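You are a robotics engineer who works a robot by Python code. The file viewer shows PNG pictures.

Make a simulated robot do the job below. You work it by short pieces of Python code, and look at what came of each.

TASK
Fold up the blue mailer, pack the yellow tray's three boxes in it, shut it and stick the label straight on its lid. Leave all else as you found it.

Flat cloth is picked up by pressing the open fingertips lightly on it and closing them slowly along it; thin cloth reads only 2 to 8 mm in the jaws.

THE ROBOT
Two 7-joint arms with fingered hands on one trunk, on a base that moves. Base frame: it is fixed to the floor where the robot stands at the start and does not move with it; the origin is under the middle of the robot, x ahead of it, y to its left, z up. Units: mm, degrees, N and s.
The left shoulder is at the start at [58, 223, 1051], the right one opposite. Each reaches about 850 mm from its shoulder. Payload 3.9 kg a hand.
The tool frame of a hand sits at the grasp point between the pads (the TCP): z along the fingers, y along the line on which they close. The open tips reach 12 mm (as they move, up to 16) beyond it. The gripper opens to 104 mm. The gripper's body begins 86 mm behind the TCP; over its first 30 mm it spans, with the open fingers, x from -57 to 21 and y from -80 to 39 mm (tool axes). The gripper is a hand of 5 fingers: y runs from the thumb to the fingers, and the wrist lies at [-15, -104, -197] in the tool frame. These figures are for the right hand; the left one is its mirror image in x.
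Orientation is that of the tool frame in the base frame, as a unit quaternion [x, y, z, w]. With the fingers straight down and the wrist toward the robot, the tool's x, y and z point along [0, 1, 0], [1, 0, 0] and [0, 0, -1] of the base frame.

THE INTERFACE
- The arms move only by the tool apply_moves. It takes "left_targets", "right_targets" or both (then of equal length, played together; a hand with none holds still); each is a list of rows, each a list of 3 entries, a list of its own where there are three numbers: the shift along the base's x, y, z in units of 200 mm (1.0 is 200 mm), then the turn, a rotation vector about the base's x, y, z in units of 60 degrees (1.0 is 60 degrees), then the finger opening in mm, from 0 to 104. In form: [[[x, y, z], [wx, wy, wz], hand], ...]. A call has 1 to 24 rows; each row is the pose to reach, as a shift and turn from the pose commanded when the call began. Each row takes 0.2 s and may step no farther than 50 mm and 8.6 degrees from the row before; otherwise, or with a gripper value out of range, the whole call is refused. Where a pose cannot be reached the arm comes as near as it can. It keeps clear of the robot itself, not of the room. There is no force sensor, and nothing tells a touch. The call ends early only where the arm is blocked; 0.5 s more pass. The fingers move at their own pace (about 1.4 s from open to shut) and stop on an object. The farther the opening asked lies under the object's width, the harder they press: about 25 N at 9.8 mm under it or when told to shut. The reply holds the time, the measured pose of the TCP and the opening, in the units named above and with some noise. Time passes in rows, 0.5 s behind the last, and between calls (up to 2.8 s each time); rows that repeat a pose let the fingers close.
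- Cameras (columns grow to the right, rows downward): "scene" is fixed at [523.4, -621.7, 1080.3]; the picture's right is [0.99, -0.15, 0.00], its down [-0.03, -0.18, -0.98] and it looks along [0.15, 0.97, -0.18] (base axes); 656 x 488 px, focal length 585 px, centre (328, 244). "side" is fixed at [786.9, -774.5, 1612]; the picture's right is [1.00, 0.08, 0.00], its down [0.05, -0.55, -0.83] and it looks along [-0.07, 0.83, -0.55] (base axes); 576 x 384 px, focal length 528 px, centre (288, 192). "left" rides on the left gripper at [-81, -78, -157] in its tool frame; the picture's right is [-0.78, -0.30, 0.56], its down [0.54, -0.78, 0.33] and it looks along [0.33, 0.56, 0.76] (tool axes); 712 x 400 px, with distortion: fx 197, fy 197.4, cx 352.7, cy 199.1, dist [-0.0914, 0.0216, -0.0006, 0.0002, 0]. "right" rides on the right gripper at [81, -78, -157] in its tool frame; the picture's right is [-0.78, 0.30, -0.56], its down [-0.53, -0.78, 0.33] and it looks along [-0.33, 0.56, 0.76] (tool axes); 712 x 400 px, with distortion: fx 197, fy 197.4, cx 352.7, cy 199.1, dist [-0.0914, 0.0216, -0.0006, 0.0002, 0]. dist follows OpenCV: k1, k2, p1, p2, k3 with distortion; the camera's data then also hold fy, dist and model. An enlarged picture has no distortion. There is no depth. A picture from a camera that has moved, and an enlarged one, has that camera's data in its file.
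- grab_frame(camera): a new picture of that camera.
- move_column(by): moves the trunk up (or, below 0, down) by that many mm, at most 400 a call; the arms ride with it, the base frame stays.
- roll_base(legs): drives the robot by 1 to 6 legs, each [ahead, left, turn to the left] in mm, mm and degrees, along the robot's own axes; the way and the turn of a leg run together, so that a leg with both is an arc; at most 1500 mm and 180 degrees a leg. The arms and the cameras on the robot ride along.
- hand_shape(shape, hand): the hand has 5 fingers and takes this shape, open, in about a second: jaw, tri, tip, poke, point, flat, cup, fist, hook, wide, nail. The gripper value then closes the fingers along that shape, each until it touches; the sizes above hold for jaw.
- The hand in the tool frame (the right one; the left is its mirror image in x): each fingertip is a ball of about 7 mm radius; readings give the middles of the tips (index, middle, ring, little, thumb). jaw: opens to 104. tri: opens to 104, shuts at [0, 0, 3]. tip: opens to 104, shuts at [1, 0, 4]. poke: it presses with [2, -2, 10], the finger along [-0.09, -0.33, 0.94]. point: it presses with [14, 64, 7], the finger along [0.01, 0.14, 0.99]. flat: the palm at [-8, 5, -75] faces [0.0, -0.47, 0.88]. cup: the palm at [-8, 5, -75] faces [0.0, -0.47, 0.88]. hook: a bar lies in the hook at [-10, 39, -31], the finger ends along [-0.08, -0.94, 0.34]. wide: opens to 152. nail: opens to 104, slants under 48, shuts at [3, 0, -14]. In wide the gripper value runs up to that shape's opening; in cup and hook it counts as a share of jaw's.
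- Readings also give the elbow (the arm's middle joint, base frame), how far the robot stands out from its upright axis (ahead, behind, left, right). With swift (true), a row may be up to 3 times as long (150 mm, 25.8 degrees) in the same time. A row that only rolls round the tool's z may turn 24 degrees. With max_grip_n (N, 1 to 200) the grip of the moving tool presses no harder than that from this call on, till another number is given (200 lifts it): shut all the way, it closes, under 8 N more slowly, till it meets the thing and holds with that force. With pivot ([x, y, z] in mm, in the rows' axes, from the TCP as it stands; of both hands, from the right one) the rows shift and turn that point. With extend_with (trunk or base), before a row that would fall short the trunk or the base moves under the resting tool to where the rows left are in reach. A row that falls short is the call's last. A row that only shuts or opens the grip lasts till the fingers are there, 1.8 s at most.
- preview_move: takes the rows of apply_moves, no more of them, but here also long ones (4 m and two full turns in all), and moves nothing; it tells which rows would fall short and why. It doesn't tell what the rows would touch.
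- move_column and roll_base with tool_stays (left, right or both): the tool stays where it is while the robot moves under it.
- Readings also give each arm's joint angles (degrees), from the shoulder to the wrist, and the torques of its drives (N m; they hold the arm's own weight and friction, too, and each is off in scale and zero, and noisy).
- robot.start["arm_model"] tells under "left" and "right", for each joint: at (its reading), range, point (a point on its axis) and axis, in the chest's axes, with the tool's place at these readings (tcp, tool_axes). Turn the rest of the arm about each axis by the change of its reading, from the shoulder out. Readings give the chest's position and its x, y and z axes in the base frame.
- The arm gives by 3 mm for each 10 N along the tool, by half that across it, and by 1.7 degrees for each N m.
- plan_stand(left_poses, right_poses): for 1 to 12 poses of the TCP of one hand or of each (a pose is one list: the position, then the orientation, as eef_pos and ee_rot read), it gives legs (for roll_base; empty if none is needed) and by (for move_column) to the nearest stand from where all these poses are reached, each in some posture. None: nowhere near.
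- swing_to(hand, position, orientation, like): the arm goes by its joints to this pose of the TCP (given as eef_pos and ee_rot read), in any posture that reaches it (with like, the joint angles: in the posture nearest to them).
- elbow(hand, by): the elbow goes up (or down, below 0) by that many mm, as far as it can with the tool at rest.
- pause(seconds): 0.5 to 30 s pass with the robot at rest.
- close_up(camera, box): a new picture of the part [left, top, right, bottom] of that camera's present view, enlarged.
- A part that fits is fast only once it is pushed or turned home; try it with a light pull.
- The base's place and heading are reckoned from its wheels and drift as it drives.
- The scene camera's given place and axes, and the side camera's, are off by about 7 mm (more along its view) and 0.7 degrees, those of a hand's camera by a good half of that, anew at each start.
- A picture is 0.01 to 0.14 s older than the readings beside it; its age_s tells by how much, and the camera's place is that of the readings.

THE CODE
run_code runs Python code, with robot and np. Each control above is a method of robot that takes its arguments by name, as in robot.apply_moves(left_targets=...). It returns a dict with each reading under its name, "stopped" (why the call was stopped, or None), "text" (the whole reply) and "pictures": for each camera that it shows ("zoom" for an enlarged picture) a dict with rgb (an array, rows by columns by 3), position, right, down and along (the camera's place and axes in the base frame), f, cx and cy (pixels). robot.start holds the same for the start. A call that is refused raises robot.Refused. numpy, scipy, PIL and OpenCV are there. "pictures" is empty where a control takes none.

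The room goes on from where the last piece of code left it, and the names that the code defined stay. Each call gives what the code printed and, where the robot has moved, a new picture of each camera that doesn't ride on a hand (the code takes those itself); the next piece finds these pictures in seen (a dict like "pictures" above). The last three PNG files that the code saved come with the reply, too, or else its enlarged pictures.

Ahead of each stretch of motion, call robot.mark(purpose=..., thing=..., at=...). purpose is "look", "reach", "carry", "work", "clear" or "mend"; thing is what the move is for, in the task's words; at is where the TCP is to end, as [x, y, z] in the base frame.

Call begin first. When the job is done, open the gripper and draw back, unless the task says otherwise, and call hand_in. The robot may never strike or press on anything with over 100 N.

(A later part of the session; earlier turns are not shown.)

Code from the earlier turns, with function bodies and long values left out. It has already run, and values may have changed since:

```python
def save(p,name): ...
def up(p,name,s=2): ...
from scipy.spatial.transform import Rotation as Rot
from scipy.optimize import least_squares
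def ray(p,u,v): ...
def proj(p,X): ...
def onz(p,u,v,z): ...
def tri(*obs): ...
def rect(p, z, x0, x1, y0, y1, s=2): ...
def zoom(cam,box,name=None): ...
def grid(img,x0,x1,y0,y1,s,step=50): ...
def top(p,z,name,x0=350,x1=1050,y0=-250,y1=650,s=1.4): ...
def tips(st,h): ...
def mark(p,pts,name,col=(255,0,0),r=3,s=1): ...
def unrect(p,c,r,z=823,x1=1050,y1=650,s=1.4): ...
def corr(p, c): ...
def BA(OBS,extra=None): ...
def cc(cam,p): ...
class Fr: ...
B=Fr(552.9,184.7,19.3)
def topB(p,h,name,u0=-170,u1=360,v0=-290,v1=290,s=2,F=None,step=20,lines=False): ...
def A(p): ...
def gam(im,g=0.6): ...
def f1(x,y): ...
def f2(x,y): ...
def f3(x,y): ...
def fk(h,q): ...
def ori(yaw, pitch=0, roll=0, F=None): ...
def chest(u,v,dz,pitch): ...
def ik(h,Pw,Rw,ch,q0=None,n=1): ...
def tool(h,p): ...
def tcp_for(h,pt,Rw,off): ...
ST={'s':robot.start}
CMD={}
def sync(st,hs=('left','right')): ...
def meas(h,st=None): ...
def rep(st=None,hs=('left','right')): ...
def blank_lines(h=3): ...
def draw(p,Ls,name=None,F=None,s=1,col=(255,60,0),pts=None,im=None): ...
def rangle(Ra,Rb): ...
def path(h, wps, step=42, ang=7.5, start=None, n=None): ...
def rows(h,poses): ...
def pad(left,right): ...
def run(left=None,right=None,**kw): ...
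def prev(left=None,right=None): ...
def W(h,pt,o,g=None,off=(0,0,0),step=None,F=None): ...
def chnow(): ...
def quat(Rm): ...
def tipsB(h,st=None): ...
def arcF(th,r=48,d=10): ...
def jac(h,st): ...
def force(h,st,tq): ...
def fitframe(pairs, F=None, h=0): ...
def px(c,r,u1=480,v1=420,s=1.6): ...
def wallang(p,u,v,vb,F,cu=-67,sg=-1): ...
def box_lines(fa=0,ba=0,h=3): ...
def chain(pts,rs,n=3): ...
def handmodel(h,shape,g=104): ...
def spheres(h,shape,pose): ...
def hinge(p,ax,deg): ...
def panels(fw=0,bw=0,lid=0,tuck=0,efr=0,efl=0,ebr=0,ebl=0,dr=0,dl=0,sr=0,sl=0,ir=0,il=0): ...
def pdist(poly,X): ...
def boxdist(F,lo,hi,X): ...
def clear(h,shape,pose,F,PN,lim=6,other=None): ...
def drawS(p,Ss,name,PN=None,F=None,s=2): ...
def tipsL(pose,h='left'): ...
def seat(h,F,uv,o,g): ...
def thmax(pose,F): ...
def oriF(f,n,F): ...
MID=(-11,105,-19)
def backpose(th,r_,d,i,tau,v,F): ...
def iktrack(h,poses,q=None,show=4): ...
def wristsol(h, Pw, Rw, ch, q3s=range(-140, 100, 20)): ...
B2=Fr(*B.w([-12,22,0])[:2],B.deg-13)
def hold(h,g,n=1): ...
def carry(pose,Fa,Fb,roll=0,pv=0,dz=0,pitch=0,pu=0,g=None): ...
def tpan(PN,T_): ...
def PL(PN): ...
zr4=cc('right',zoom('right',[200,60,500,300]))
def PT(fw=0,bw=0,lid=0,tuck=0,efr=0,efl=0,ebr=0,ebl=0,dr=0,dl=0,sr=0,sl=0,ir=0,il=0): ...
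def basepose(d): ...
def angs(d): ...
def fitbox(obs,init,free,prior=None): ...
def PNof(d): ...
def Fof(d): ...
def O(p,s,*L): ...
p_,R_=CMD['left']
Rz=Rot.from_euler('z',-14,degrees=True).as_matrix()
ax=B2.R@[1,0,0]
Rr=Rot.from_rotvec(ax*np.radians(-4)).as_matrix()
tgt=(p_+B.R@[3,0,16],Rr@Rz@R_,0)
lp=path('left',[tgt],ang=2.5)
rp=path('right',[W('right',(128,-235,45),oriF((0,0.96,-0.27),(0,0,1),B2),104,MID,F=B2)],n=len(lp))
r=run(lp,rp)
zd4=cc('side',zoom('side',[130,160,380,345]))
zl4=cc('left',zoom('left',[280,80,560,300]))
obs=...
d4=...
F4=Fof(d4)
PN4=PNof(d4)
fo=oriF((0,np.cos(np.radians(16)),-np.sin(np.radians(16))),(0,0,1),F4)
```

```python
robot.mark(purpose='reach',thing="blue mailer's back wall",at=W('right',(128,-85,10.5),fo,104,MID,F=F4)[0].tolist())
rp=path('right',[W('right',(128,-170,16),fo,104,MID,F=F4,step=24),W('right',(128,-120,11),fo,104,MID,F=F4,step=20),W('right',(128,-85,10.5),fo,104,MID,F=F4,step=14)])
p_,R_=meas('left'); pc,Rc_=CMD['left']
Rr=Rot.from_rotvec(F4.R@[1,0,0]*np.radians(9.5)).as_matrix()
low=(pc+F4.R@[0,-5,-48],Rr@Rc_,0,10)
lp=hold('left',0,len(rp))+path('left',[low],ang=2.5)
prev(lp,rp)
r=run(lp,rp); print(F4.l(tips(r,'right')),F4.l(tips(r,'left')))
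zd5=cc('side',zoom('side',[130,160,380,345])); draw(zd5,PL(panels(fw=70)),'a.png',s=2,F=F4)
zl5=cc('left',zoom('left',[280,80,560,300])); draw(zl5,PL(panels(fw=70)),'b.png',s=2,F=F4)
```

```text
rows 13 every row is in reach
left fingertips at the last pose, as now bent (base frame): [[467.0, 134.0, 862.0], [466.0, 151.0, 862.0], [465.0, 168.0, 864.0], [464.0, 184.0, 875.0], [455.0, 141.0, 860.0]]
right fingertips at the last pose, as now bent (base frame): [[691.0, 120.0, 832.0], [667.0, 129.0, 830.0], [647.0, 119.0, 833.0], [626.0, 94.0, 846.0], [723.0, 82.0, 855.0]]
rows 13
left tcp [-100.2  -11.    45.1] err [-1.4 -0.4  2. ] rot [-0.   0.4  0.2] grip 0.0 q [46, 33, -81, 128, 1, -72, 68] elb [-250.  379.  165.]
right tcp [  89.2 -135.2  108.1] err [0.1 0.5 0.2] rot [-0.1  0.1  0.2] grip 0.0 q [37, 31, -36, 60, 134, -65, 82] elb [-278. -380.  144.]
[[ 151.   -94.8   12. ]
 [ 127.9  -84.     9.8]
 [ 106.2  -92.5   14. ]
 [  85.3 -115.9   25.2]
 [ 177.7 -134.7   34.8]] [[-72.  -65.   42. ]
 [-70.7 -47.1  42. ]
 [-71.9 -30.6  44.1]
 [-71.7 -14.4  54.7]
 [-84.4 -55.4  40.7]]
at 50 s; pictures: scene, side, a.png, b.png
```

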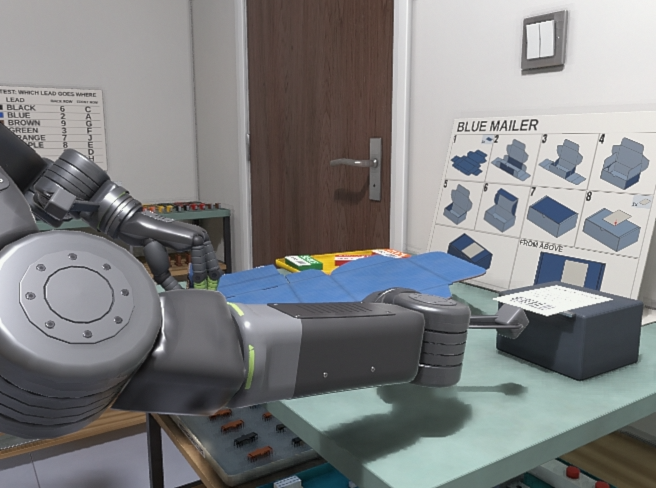

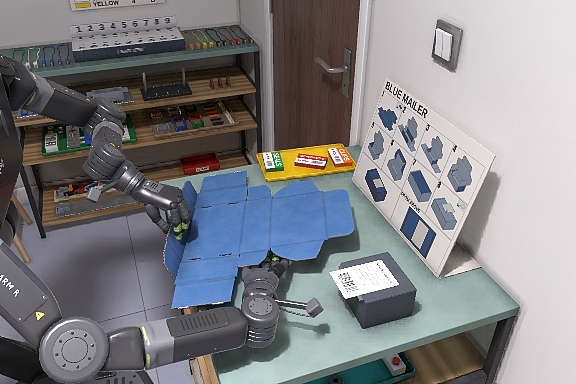

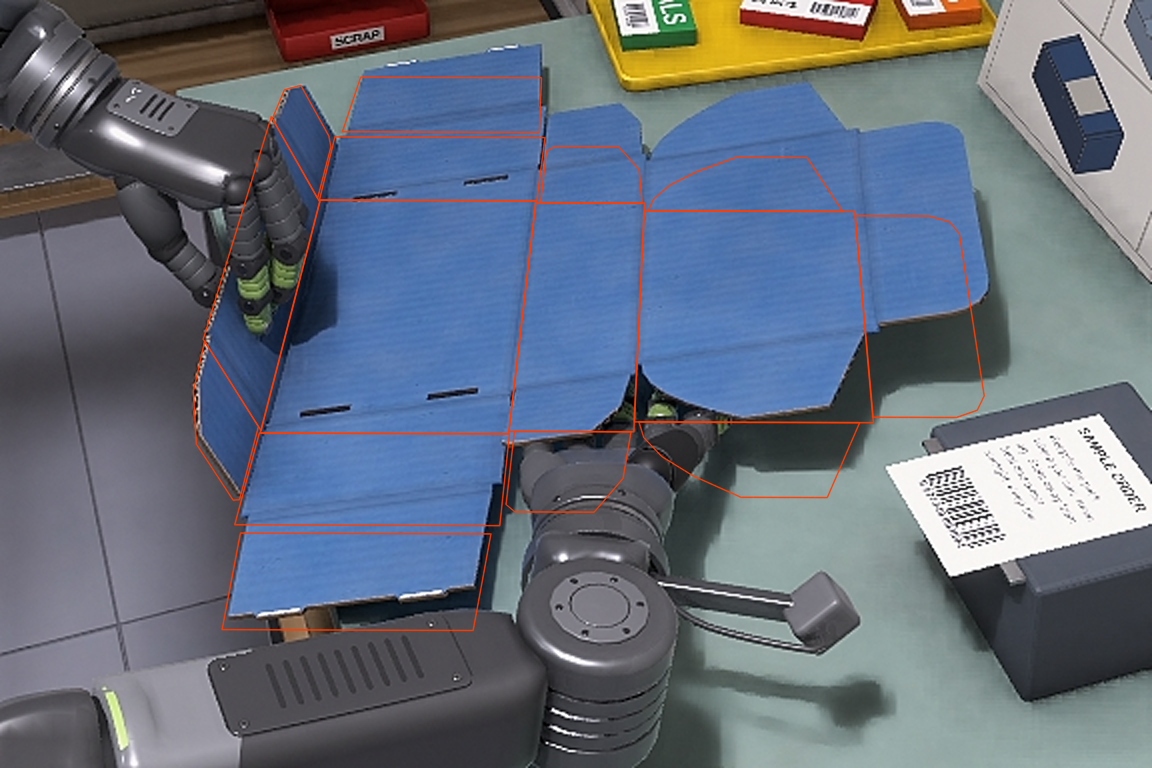

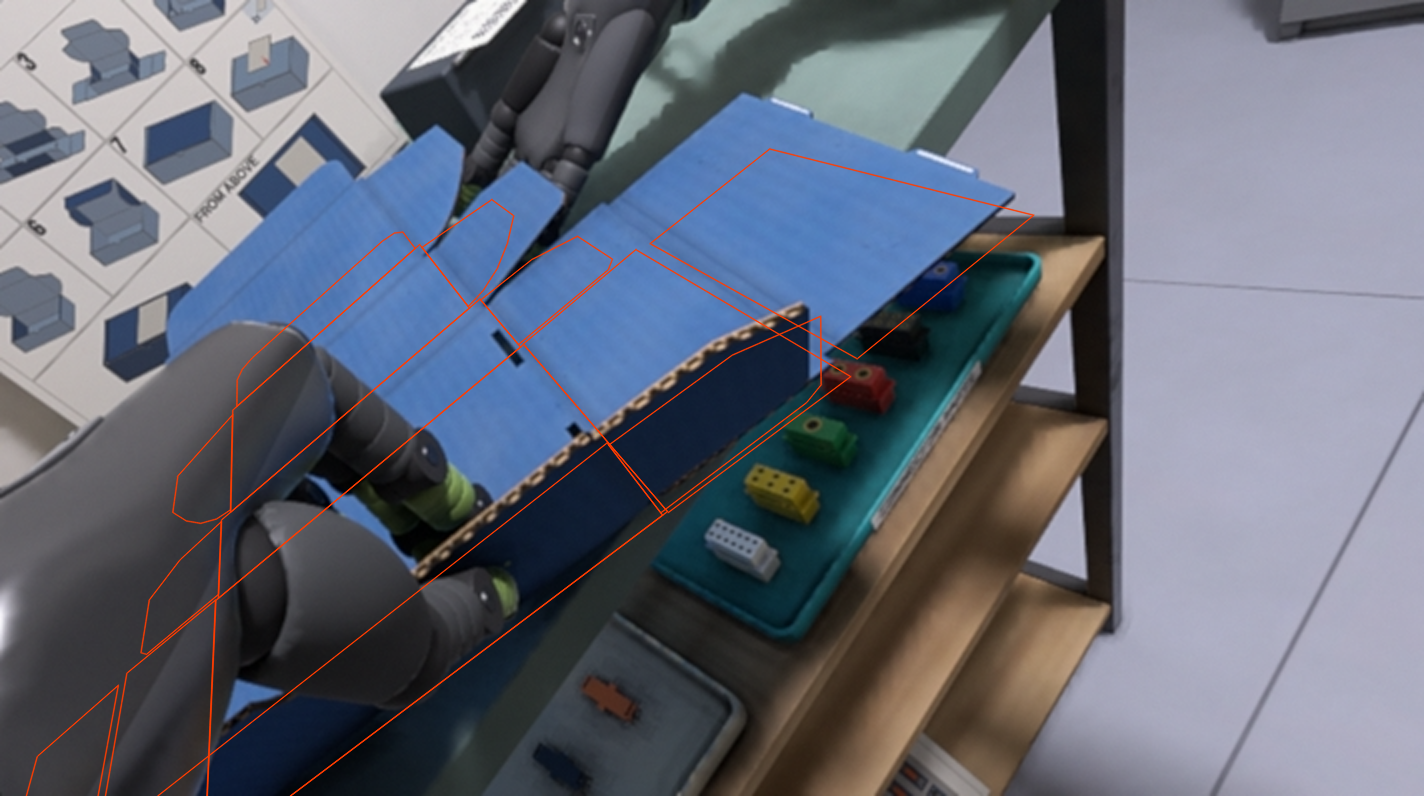

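```python
CMD['left']=(CMD['left'][0]+B.R@[-1.2,-0.4,1.8],CMD['left'][1])
arc=[(30,63,9,-6,12,-85),(60,56,9,6,20,-85),(90,47,9,18,26,-85),(115,43,9,26,28,-85),(138,42,9,30,28,-85)]
Lh=W('left',(-62,-55,3),(0,12,0),90,F=F4)
qq=None
for a in arc:
    ps=backpose(*a,F4); print(a[0],clear('right','flat',ps,F4,panels(fw=70,bw=a[0]),lim=3,other=spheres('left','jaw',Lh))); qq=iktrack('right',[ps],qq)
lp=path('left',[W('left',(-74,-56,42),(-5,16,0),70,F=F4),W('left',(-64,-55,22),(0,12,0),90,F=F4,step=12),W('left',(-62,-55,3),(0,12,0),90,F=F4,step=7)])
rp=path('right',[backpose(*arc[0],F4)]); rp=hold('right',104,max(0,len(lp)-len(rp)))+rp
print(len(lp),len(rp),[clear('left','jaw',a,F4,panels(fw=70),lim=3) for a in lp])
robot.mark(purpose='work',thing="blue mailer's back wall",at=rp[-1][0].tolist())
r=run(lp,rp); tq0=np.array(r['left_joint torques']); print(F4.l(tips(r,'left')),F4.l(tips(r,'right')))
zd5=cc('side',zoom('side',[130,160,380,345])); draw(zd5,PL(panels(fw=70,bw=30)),'a.png',s=2,F=F4)
zl5=cc('left',zoom('left',[280,80,560,300])); draw(zl5,PL(panels(fw=70,bw=30)),'b.png',s=2,F=F4)
```

```text
30 ['index-lid:-4', 'index-dustr:-9', 'middle-back:-2', 'middle-lid:-1', 'middle-ebr:-2', 'middle-dustr:-1', 'ring-back:-2', 'ring-ebr:-10', 'little-ebr:-9', 'thumb-dustr:-2']
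   0 [ 42.  20. -19.  43. 118. -92.  51.] 0.0 [-243. -333.  144.]
60 ['index-lid:-1', 'index-dustr:0', 'middle-back:-0', 'middle-ebr:3', 'ring-back:1', 'ring-ebr:2', 'little-ebr:-1', 'thumb-dustr:-12']
   0 [ 48.  25. -35.  43. 123. -98.  24.] 0.0 [-227. -352.  172.]
90 ['index-back:2', 'index-lid:1', 'middle-back:-0', 'ring-back:3']
   0 [ 52.  33. -50.  58. 122. -92.   8.] 0.0 [-230. -390.  197.]
115 ['index-back:3', 'index-lid:3', 'middle-back:-0']
   0 [ 53.  40. -57.  77. 114. -81.   2.] 0.0 [-248. -426.  214.]
138 ['middle-back:0']
   0 [ 49.  48. -59.  96.  99. -67.   1.] 0.0 [-278. -456.  219.]
8 8 [['thumb-front:2'], [], [], [], [], [], [], ['index-floor:0', 'middle-floor:0']]
rows 8
left tcp [-87.1 -13.4   4.6] err [-0.9 -0.4  1.6] rot [-0.3 -0.5  0.3] grip 91.5 q [43, 24, -81, 120, -2, -84, 73] elb [-247.  339.  144.]
right tcp [  48.4 -138.1  113.3] err [-1.7  0.2 -0. ] rot [-0.2 -0.  -0. ] grip 0.0 q [44, 25, -35, 43, 133, -87, 47] elb [-240. -354.  162.]
[[  -3.7  -60.7   16.4]
 [  -6.5  -43.5   15.2]
 [ -12.   -28.6   16. ]
 [ -15.7  -12.1   31.5]
 [-114.6  -55.9   -9.9]] [[ 145.2  -90.7   38.3]
 [ 124.9  -84.6   24.5]
 [ 106.7  -98.    17.1]
 [  87.4 -127.1   17.7]
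 [ 171.2 -127.    70.6]]
at 52 s; pictures: scene, side, a.png, b.png
```

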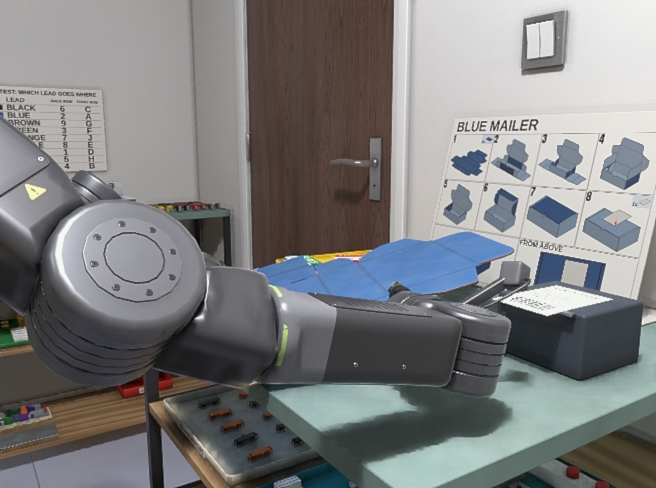

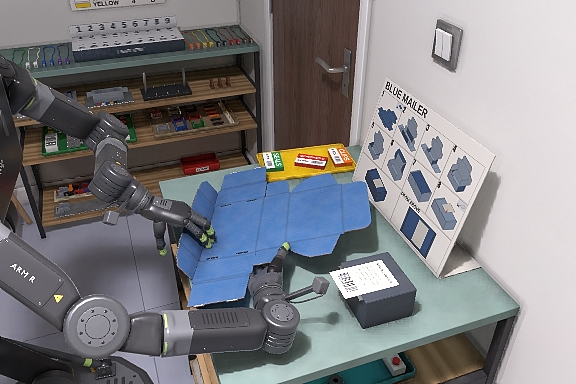

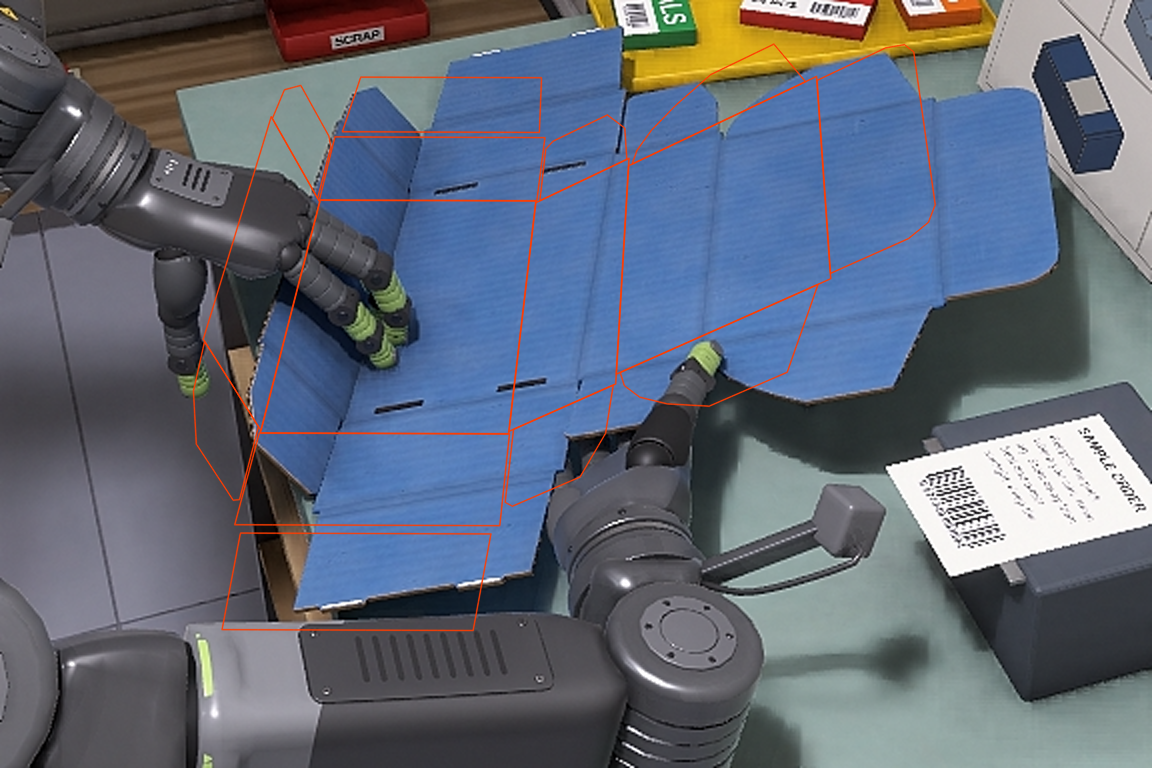

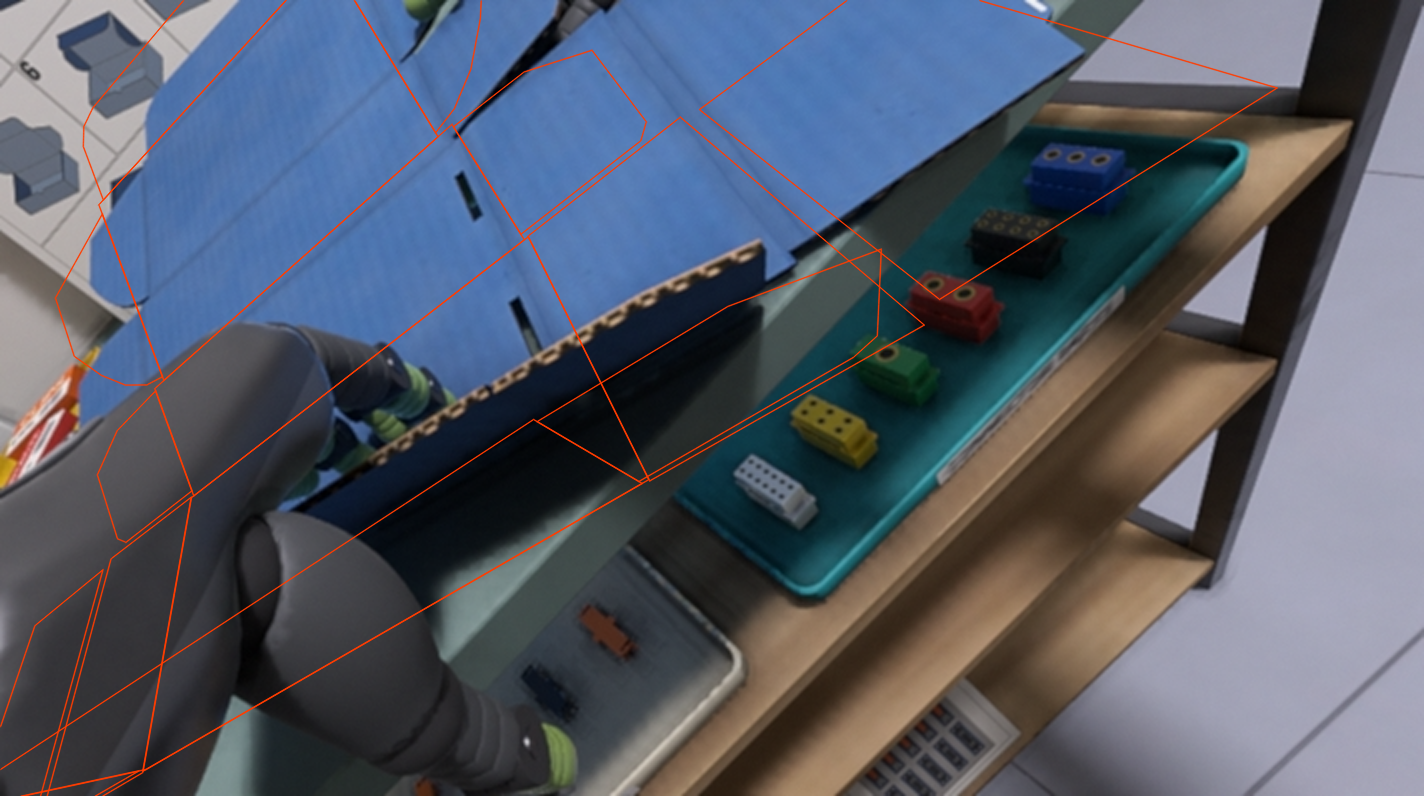

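```python
obs=O(zd5,2,(399,407,'floor',(-35,-102)),(522,385,'floor',(35,-102)),(456,188,'floor',(-35,102)),(564,167,'floor',(35,102)),(944,304,'lid',(264.4,-97.5)),(893,386,'dustr',(237,-156)),(296,608,'inr',(-60.7,-249.3)),(532,570,'inr',(60.7,-249.3)),(619,28,'inl',(60.7,249.3)),(450,62,'inl',(-60.7,249.3)),(887,55,'dustl',(237,156)),(703,83,'ebl',(116,167.4)),(376,89,'efl',(-116,167.4)))
obs+=O(zl5,2,(1085,52,'inr',(-60.7,-249.3)),(468,196,'floor',(35,-102)),(762,240,'efr',(-116,-167.4,1.5)),(794,257,'outr',(-68,-177.5)))
d5=fitbox(obs,dict(u=20,v=22,h=15,yaw=-13,pitch=-10,roll=0,fw=70,bw=0,sl=0,sr=0,lid=0),['u','v','h','yaw','pitch','roll','bw','sl','sr','fw','lid'])
F5=Fof(d5); PN5=PNof(d5); draw(zd5,PL(PN5),'a.png',s=2,F=B,pts=np.vstack([tips(ST['s'],'left'),tips(ST['s'],'right')]))
print(F5.l(B.w(PN5['floor'])),F5.l(B.w(PN5['ebr'])),F5.l(B.w(PN5['front'])))
print(F5.l(tips(ST['s'],'left')),F5.l(tips(ST['s'],'right')))
print(clear('right','flat',meas('right')+(104,),B,PN5),clear('left','jaw',meas('left')+(91,),B,PN5))
print(PN5['inl'],PN5['tuck'],PN5['dustr'])
```

```text
{'u': 35.2, 'v': 16.5, 'h': 15.8, 'yaw': -17.9, 'pitch': -15.5, 'roll': -0.0, 'bw': 0.2, 'sl': 2.4, 'sr': 1.7, 'fw': 67.7, 'lid': -0.2} res [0.5 0.1 0.4 0.3 0.9 0.7 0.4 0.5 2.2 0.4 1.4 3.8 0.6 2.4 1.1 0.6 0.4]
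[[ -65.  -107.5   -0.6]
 [  64.2 -107.5   35.2]
 [  64.2  107.5   35.2]
 [ -65.   107.5   -0.7]] [[  67.  -105.5   36. ]
 [ 127.7 -105.5   53.1]
 [ 124.8 -142.    52.3]
 [ 111.3 -167.4   48.5]
 [  71.8 -167.4   37.4]
 [  67.  -162.    36. ]] [[ -65.  -105.5   -0.6]
 [-106.4 -105.5   52.6]
 [-106.4  105.5   52.6]
 [ -65.   105.5   -0.7]]
[[ -48.   -67.9   16.4]
 [ -51.7  -50.9   15.2]
 [ -57.9  -36.3   16. ]
 [ -62.6  -20.    31.5]
 [-159.1  -68.9   -9.9]] [[ 102.2  -90.1   38.3]
 [  81.6  -85.1   24.5]
 [  64.2  -99.4   17.1]
 [  46.4 -129.4   17.7]
 [ 130.  -125.1   70.6]]
['index-back:-6', 'index-ebr:-11', 'middle-back:3', 'middle-ebr:-5', 'ring-ebr:-4', 'ring-outr:3', 'little-ebr:3', 'little-outr:-6', 'little-inr:-7', 'palm-inr:3'] ['index-floor:1', 'index-table:6', 'middle-floor:2', 'middle-table:5', 'ring-floor:5']
[[ 31.5 210.3   3.2]
 [148.9 172.5  37.5]
 [165.7 236.4  39.4]
 [ 53.8 272.5   6.7]] [[ 248.8 -150.1   88.4]
 [ 290.5 -163.5  100.6]
 [ 303.3 -161.3  103.8]
 [ 311.6 -151.4  105.2]
 [ 357.6   -8.6  105.2]
 [ 356.7    4.3  103.8]
 [ 347.5   13.5  100.6]
 [ 305.8   27.    88.4]] [[ 130.5 -116.7   54.2]
 [ 240.5 -152.1   86.4]
 [ 204.2 -201.9   81. ]
 [ 163.  -188.6   69. ]
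 [ 145.  -166.    62.2]
 [ 134.  -146.7   57.7]
 [ 129.4 -129.5   55. ]]
at 52 s; pictures: a.png
```

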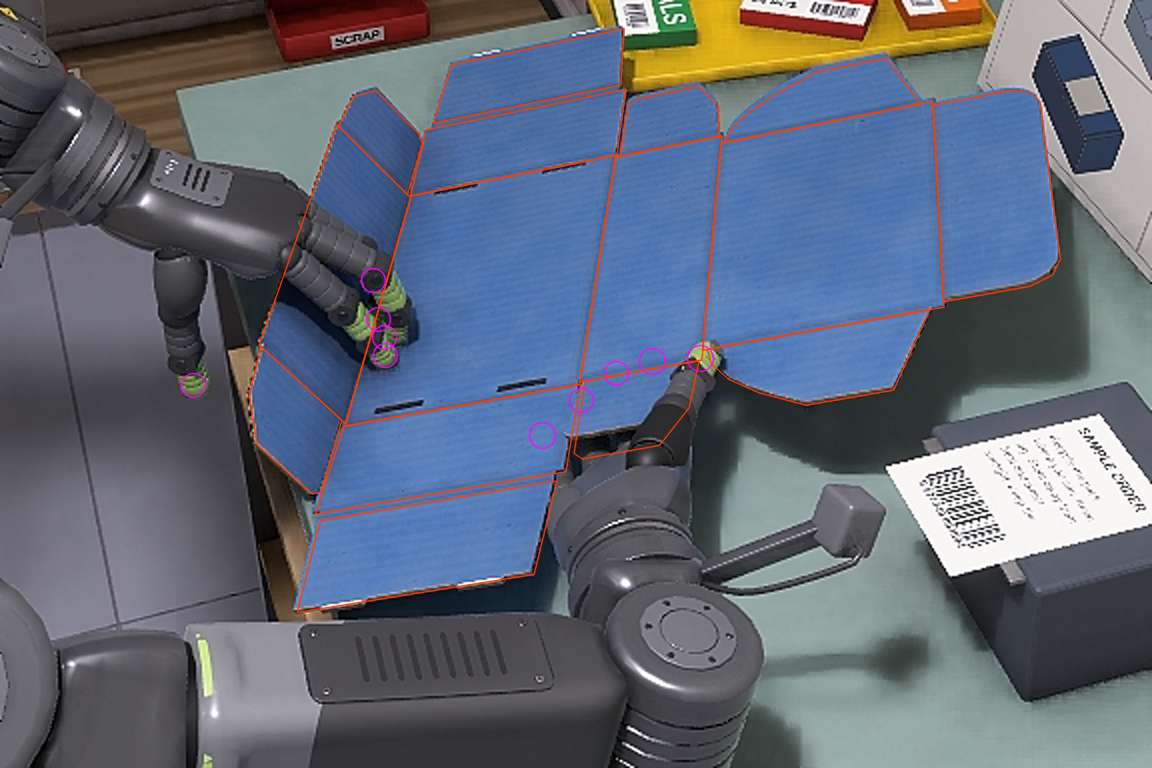

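```python
pc,Rc_=CMD['left']
robot.mark(purpose='mend',thing='blue mailer, slid back',at=(pc+F5.R@[-44,0,-7]).tolist())
lp=path('left',[(pc+[0,0,-7],Rc_,90,4),(pc+F5.R@[-44,0,-8],Rc_,90,9)])
r=run(lp); print(force('left',r,tq0),B.l(tips(r,'left')))
zd5=cc('side',zoom('side',[130,160,380,345])); d6=dict(d5,u=d5['u']-42,v=d5['v']+13.5,pitch=-12,h=12); draw(zd5,PL(PNof(d6)),'a.png',s=2,F=B)
zl5=cc('left',zoom('left',[280,60,560,280])); draw(zl5,PL(PNof(d6)),'b.png',s=2,F=B)
```

```text
rows 7
left tcp [-124.8   -2.1    2.2] err [ 3.3 -2.6  7.2] rot [-0.7 -1.7  0.2] grip 89.4 q [40, 27, -85, 126, -8, -86, 75] elb [-267.  353.  132.]
[10.7 -5.6  7.9] [[ -75.6  -21.2   11. ]
 [ -70.9   -5.    11.3]
 [ -68.6   11.3   14.9]
 [ -69.    27.5   30. ]
 [-174.7   10.9  -13.4]]
at 54 s; pictures: scene, side, a.png, b.png
```

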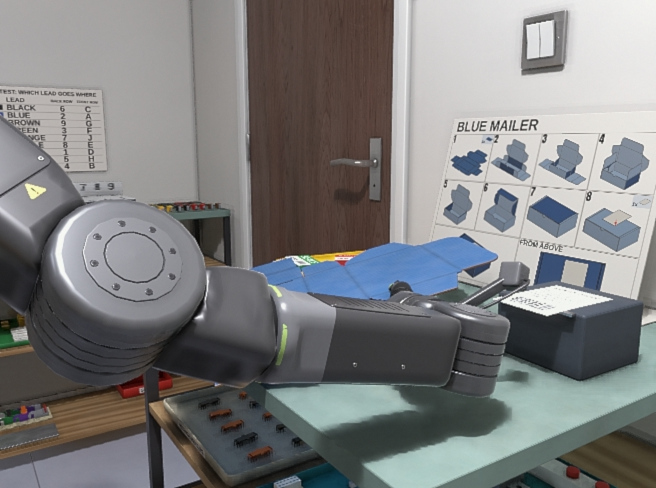

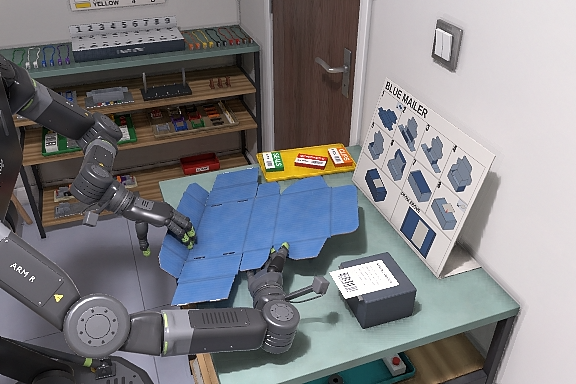

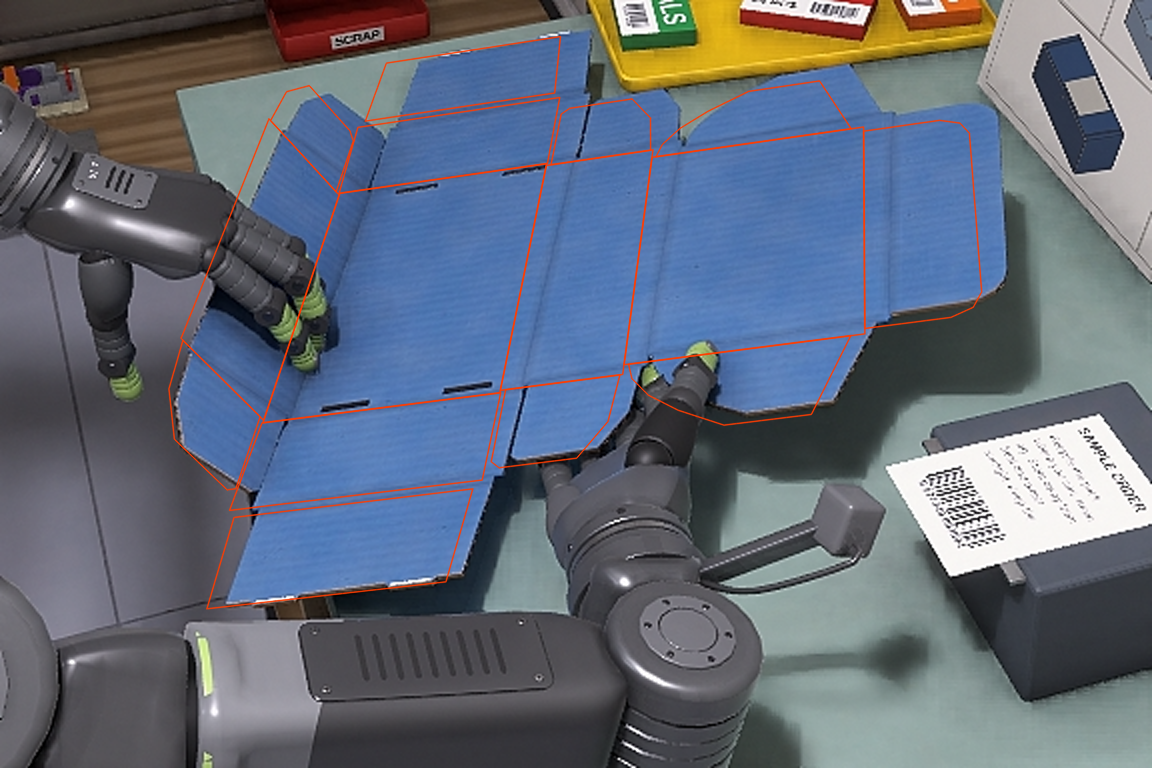

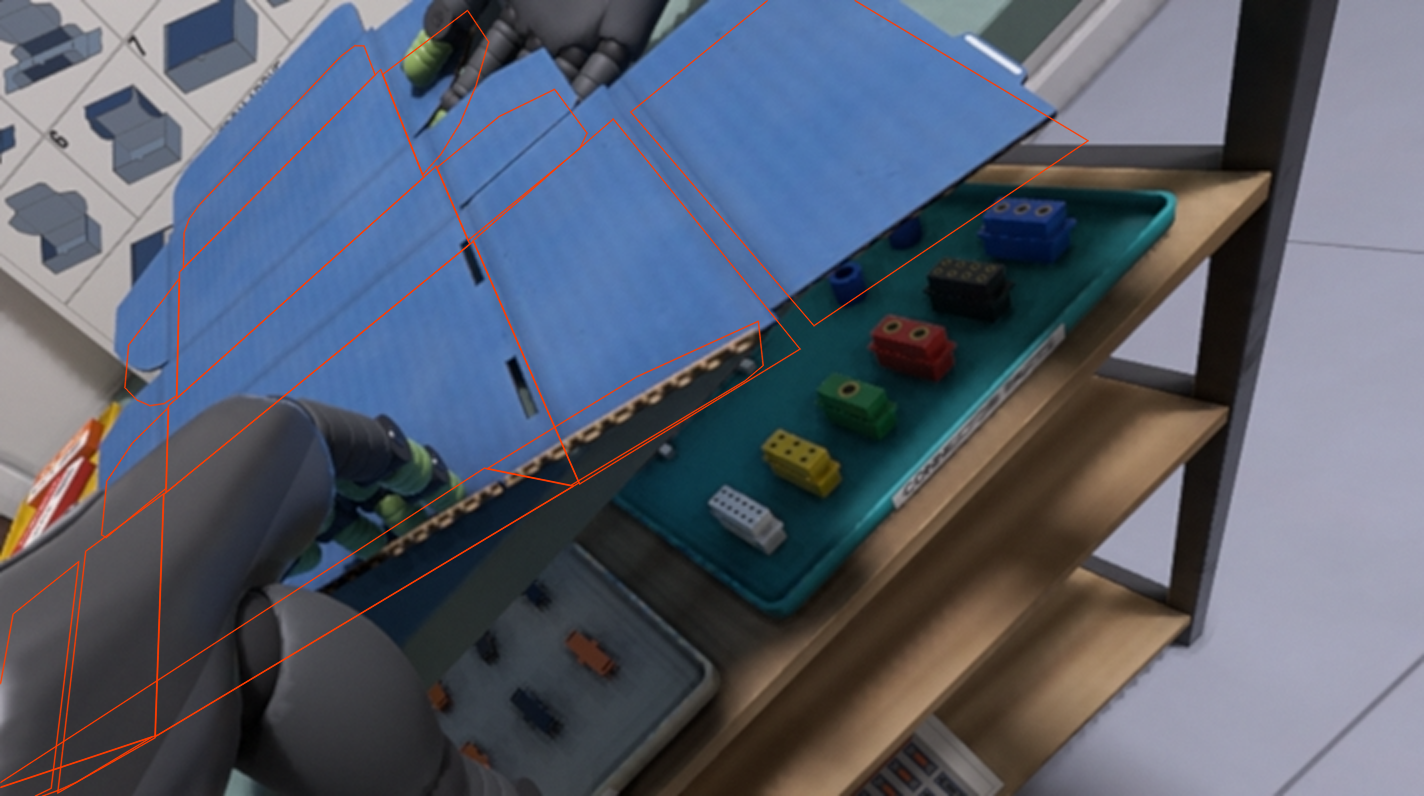

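```python
obs=O(zd5,2,(346,405,'floor',(-35,-102)),(468,387,'floor',(35,-102)),(417,188,'floor',(-35,102)),(525,171,'floor',(35,102)),(888,325,'lid',(264.4,-97.5)),(832,402,'dustr',(237,-156)),(225,603,'inr',(-60.7,-249.3)),(463,571,'inr',(60.7,-249.3)),(589,31,'inl',(60.7,249.3)),(416,62,'inl',(-60.7,249.3)),(849,65,'dustl',(237,156)),(666,89,'ebl',(116,167.4)),(331,94,'efl',(-116,167.4)))
obs+=O(zl5,2,(1056,112,'inr',(-60.7,-249.3)),(472,263,'floor',(35,-102)),(522,387,'floor',(-35,-102)),(756,328,'efr',(-116,-167.4,1.5)),(607,86,'outr',(68,-177.5)))
d6=fitbox(obs,d6,['u','v','h','yaw','pitch','roll','bw','sl','sr','fw','lid'])
F6=Fof(d6); PN6=PNof(d6)
print(F6.l(B.w(PN6['floor'])),F6.l(B.w(PN6['front'])))
print(F6.l(tips(ST['s'],'left')),F6.l(tips(ST['s'],'right')))
print(clear('right','flat',meas('right')+(104,),B,PN6),clear('left','jaw',meas('left')+(91,),B,PN6))
IDX=(0,59,3.5)
for pt in[(-56,-50,30),(-35,-50,34),(-14,-50,34),(-14,-50,22)]:
    ps=W('left',pt,(0,20,0),104,IDX,F=F6); print(pt,clear('left','jaw',ps,B,PN6,lim=8))
ps=W('left',(-14,-50,10.5),(0,20,0),104,IDX,F=F6); print(clear('left','jaw',ps,F6,panels(fw=70,bw=30),lim=8),thmax(ps,F6)); iktrack('left',[ps]);
print(PN6['inl'],B.l(F6.w(panels()['inl'])),B.l(F6.w(panels()['floor'])))
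```

```text
{'u': 8.8, 'v': 22.7, 'h': 15.2, 'yaw': -19.2, 'pitch': -14.3, 'roll': -0.0, 'bw': 1.6, 'sl': 2.5, 'sr': 2.5, 'fw': 56.9, 'lid': -2.5} res [0.7 0.8 0.5 0.8 1.9 0.3 0.9 1.1 1.1 2.  2.  3.5 0.7 1.2 0.7 0.7 0.6 2. ]
[[ -65.3 -107.5    0. ]
 [  64.5 -107.5   33.3]
 [  64.5  107.5   33.2]
 [ -65.3  107.5   -0. ]] [[ -65.3 -105.5    0. ]
 [-115.  -105.5   45.7]
 [-115.   105.5   45.6]
 [ -65.3  105.5   -0. ]]
[[ -65.2  -69.2   11. ]
 [ -66.2  -52.4   11.3]
 [ -69.3  -36.2   14.9]
 [ -75.1  -21.1   30. ]
 [-169.4  -71.5  -13.4]] [[ 129.2  -83.8   39.1]
 [ 109.7  -79.6   25.7]
 [  92.6  -94.3   18.3]
 [  74.9 -124.8   18.4]
 [ 158.2 -119.8   70.3]]
['index-back:-1', 'index-lid:-0', 'index-ebr:-1', 'index-dustr:-2', 'middle-ebr:2', 'ring-ebr:-0', 'little-ebr:-1', 'thumb-dustr:3'] ['index-floor:2', 'index-front:-1', 'index-table:4', 'middle-floor:3', 'middle-front:-2', 'middle-table:4', 'ring-front:-1']
(-56, -50, 30) []
(-35, -50, 34) []
(-14, -50, 34) ['thumb-front:1']
(-14, -50, 22) ['index-floor:0', 'middle-floor:0', 'ring-floor:3', 'thumb-front:2']
['index-floor:0', 'index-table:3', 'middle-floor:0', 'middle-table:3', 'ring-floor:3', 'ring-table:6', 'little-front:0', 'palm-front:4'] (143, 'lid')
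   0 [ 23.  25. -64. 119. -14. -67.  56.] 0.0 [-334.  345.   90.]
[[  9.5 216.7   3.9]
 [126.6 175.9  35.6]
 [144.9 239.3  37.7]
 [ 33.2 278.2   7.5]] [[  8.7 217.    1.5]
 [129.6 174.9   1.5]
 [148.5 238.2   1.5]
 [ 33.3 278.4   1.5]] [[ -89.9  -56.8    1.5]
 [  36.7 -100.9    1.5]
 [ 107.4  102.2    1.5]
 [ -19.1  146.3    1.5]]
at 54 s; pictures: none, as the robot has not moved
```

```python
def planepose(h,F,cu,sg,th,r_,d,i,tau,v,e=0,palm_in=True,s=-1):
    # flat hand in the plane of a wall hinged at u=cu (sg=+1 back wall, -1 front wall), coming from side s
    t,i,tau=np.radians([th,i,tau]); er=np.array([sg*np.cos(t),0,np.sin(t)]); no=np.array([sg*np.sin(t),0,-np.cos(t)])
    wdir=np.array([0,s,0])*np.cos(i)*np.cos(tau)+er*np.sin(tau)*np.cos(i)+no*np.sin(i)
    n=(-no*np.cos(np.radians(e))-er*np.sin(np.radians(e)))*(1 if palm_in else -1)
    return W(h,np.array([cu,v,1.5])+er*r_+no*d,oriF(-wdir,n,F),104,MID,F=F)
bp=lambda th,r_,d,i,tau,v,e=7: planepose('right',F6,67,1,th,r_,d,i,tau,v,e)
Lh=W('left',(-17,-50,10.5),(0,20,0),104,IDX,F=F6)
arc=[(42,56,13,-4,13,-82),(65,52,13,-2,17,-82),(90,47,13,0,22,-82),(115,44,13,0,25,-82),(139,44,13,0,25,-82)]
qq=None
for a in arc:
    ps=bp(*a); print(a[0],clear('right','flat',ps,F6,panels(fw=70,bw=a[0]),lim=3,other=spheres('left','jaw',Lh))); qq=iktrack('right',[ps],qq)
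print(F6.l(spheres('right','flat',bp(*arc[0]))['thumb'][-1,:3]))
```

```text
42 ['index-lid:-2', 'index-dustr:-5', 'middle-back:3', 'middle-ebr:2', 'ring-ebr:-2', 'little-ebr:-6', 'little-table:-1', 'thumb-dustr:-1']
   0 [ 38.  23. -19.  51. 117. -88.  36.] 0.0 [-263. -345.  133.]
65 ['index-lid:-1', 'index-dustr:-3', 'ring-ebr:0', 'little-ebr:-3', 'thumb-dustr:-3']
   0 [ 34.  29. -24.  66. 114. -82.  24.] 0.0 [-285. -375.  132.]
90 ['index-back:1', 'index-lid:-1', 'index-dustr:-1', 'little-ebr:-1', 'thumb-dustr:-5']
   0 [ 29.  35. -28.  84. 106. -71.  14.] 0.0 [-315. -407.  135.]
115 ['index-back:-0', 'index-lid:-1', 'index-dustr:-1', 'little-ebr:-1', 'thumb-dustr:-6']
   0 [ 20.  40. -29. 100.  91. -56.   5.] 0.0 [-358. -428.  130.]
139 ['index-back:-0', 'index-lid:-1', 'index-dustr:-1', 'little-ebr:-1', 'thumb-dustr:-6']
   0 [ 11.  41. -31. 107.  79. -38. -10.] 0.0 [-399. -434.  122.]
[ 149.4 -123.4   86.7]
at 54 s; pictures: none, as the robot has not moved
```

```python
robot.mark(purpose='mend',thing="blue mailer's floor, held anew",at=Lh[0].tolist())
lp=path('left',[W('left',(-58,-62,30),(0,16,0),104,IDX,F=F6,step=12),W('left',(-36,-53,37),(0,20,0),104,IDX,F=F6,step=16),W('left',(-18,-50,35),(0,20,0),104,IDX,F=F6,step=12),W('left',(-17,-50,12),(0,20,0),104,IDX,F=F6,step=7)])
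r=run(lp); print(F6.l(tips(r,'left')),F6.l(tips(r,'right')),r['left_joint torques'])
zd5=cc('side',zoom('side',[130,160,380,345])); draw(zd5,PL(tpan(panels(fw=70,bw=22),hinge((-66,0,0),(0,1,0),-5))),'a.png',s=2,F=F6)
zl5=cc('left',zoom('left',[280,60,560,280])); draw(zl5,PL(tpan(panels(fw=70,bw=22),hinge((-66,0,0),(0,1,0),-5))),'b.png',s=2,F=F6)
```

```text
rows 9
left tcp [-76.3  -0.8  -2. ] err [ 1.  -0.5  2.9] rot [-0.5 -0.6  0.1] grip 101.5 q [41, 30, -84, 120, -12, -72, 75] elb [-267.  371.  144.]
[[ -16.6  -56.5   17.2]
 [ -14.   -39.    17.6]
 [ -17.   -23.4   19.4]
 [ -29.    -8.    32.8]
 [-126.9  -50.5  -24.1]] [[ 136.2  -87.9   31.3]
 [ 110.2  -80.1   24.3]
 [  92.8  -94.3   18. ]
 [  76.9 -124.4   14.7]
 [ 159.4 -118.5   69.7]] [8.39, 2.27, 2.22, 2.87, 0.33, 0.11, 0.17]
at 57 s; pictures: scene, side, a.png, b.png
```

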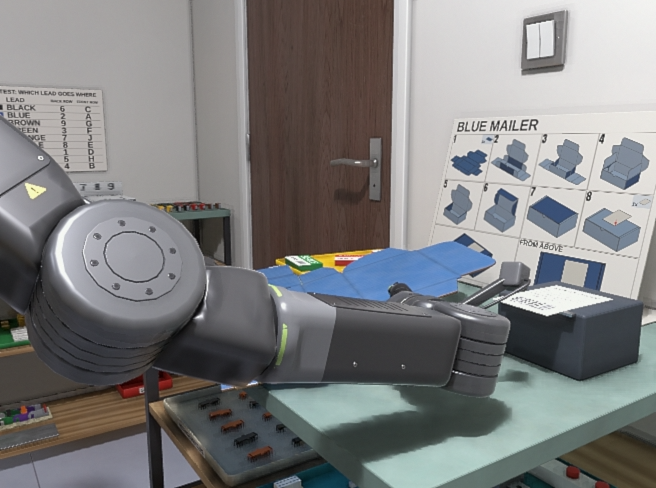

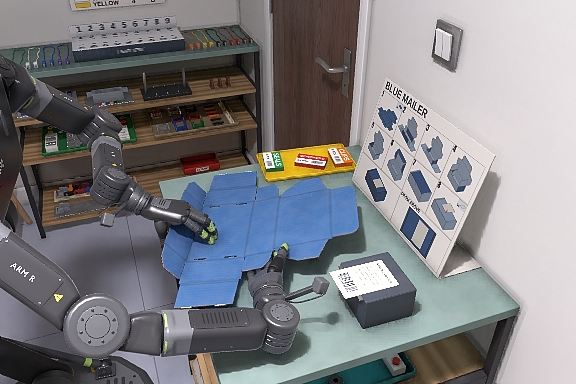

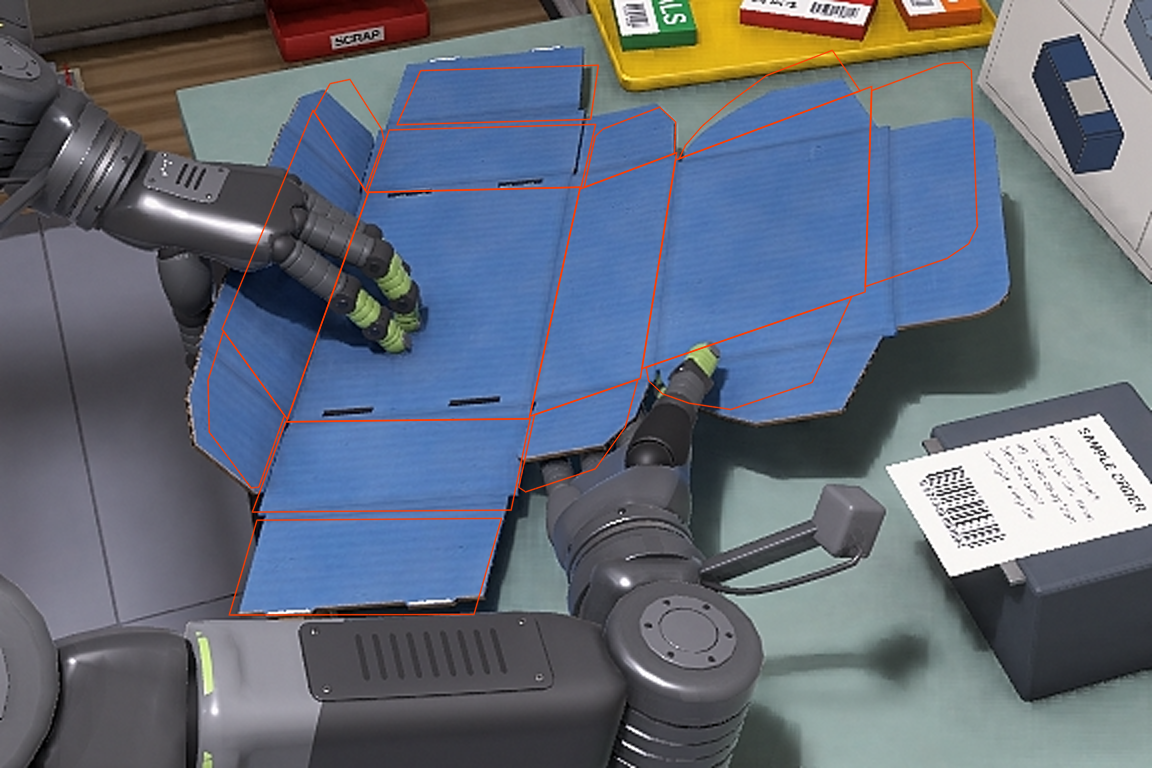

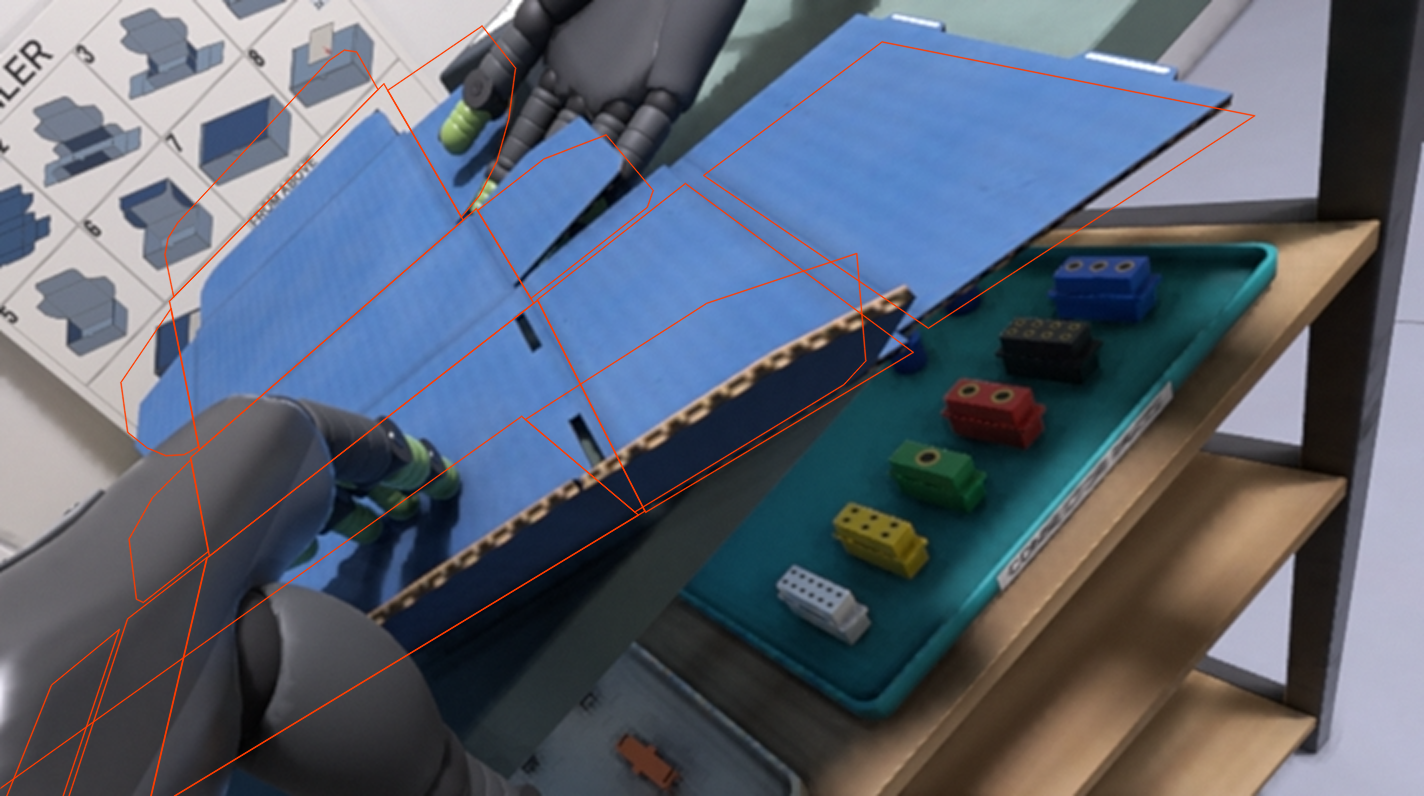

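```python
robot.mark(purpose='work',thing="blue mailer's back wall",at=bp(90,47,11,0,22,-82,9)[0].tolist())
lp=path('left',[W('left',(-17,-50,-8),(0,20,0),104,IDX,F=F6,step=5)])
rp=path('right',[bp(40,58,13,-4,17,-82,8),bp(65,53,12,-2,19,-82,8),bp(90,48,11,0,22,-82,8)],ang=5)
prev(lp,rp)
r=run(lp,rp); print(F6.l(tips(r,'left')),F6.l(tips(r,'right')),r['left_joint torques'],r['right_fingertips'])
zd5=cc('side',zoom('side',[130,120,380,345])); draw(zd5,PL(panels(fw=70,bw=80)),'a.png',s=2,F=F6)
zl5=cc('left',zoom('left',[240,20,560,280])); draw(zl5,PL(panels(fw=70,bw=80)),'b.png',s=2,F=F6)
```

```text
rows 14 every row is in reach
left fingertips at the last pose, as now bent (base frame): [[536.0, 153.0, 812.0], [539.0, 170.0, 813.0], [536.0, 186.0, 815.0], [525.0, 201.0, 829.0], [425.0, 158.0, 773.0]]
right fingertips at the last pose, as now bent (base frame): [[634.0, 126.0, 895.0], [633.0, 127.0, 870.0], [633.0, 111.0, 853.0], [633.0, 79.0, 841.0], [616.0, 94.0, 935.0]]
rows 14
left tcp [-72.4  -2.4 -10.1] err [ 4.8 -2.1 14.8] rot [-1.3 -2.8  0.2] grip 102.0 q [40, 30, -85, 118, -17, -70, 77] elb [-269.  368.  141.]
right tcp [ -43.  -116.1   77.3] err [ 0.3 -2.8  1.7] rot [ 0.1 -0.1 -0.8] grip 0.0 q [32, 40, -34, 85, 111, -66, 12] elb [-313. -424.  151.]
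[[ -16.   -56.4    8. ]
 [ -12.4  -39.5    9.6]
 [ -13.8  -23.5   13.5]
 [ -25.1   -8.    28.1]
 [-121.7  -50.8  -34.4]] [[  77.1  -86.7   77.7]
 [  81.8  -86.    51.5]
 [  81.6 -101.4   34.6]
 [  80.3 -133.2   22.4]
 [  63.3 -117.2  117.3]] [0.37, 3.89, -5.06, 0.24, 4.25, -0.37, -0.07] [[13.2, 96.8, -26.0], [-11.3, 105.9, -20.5], [-32.5, 97.9, -23.5], [-55.4, 76.3, -36.5], [40.0, 57.2, -45.9]]
at 61 s; pictures: scene, side, a.png, b.png
```

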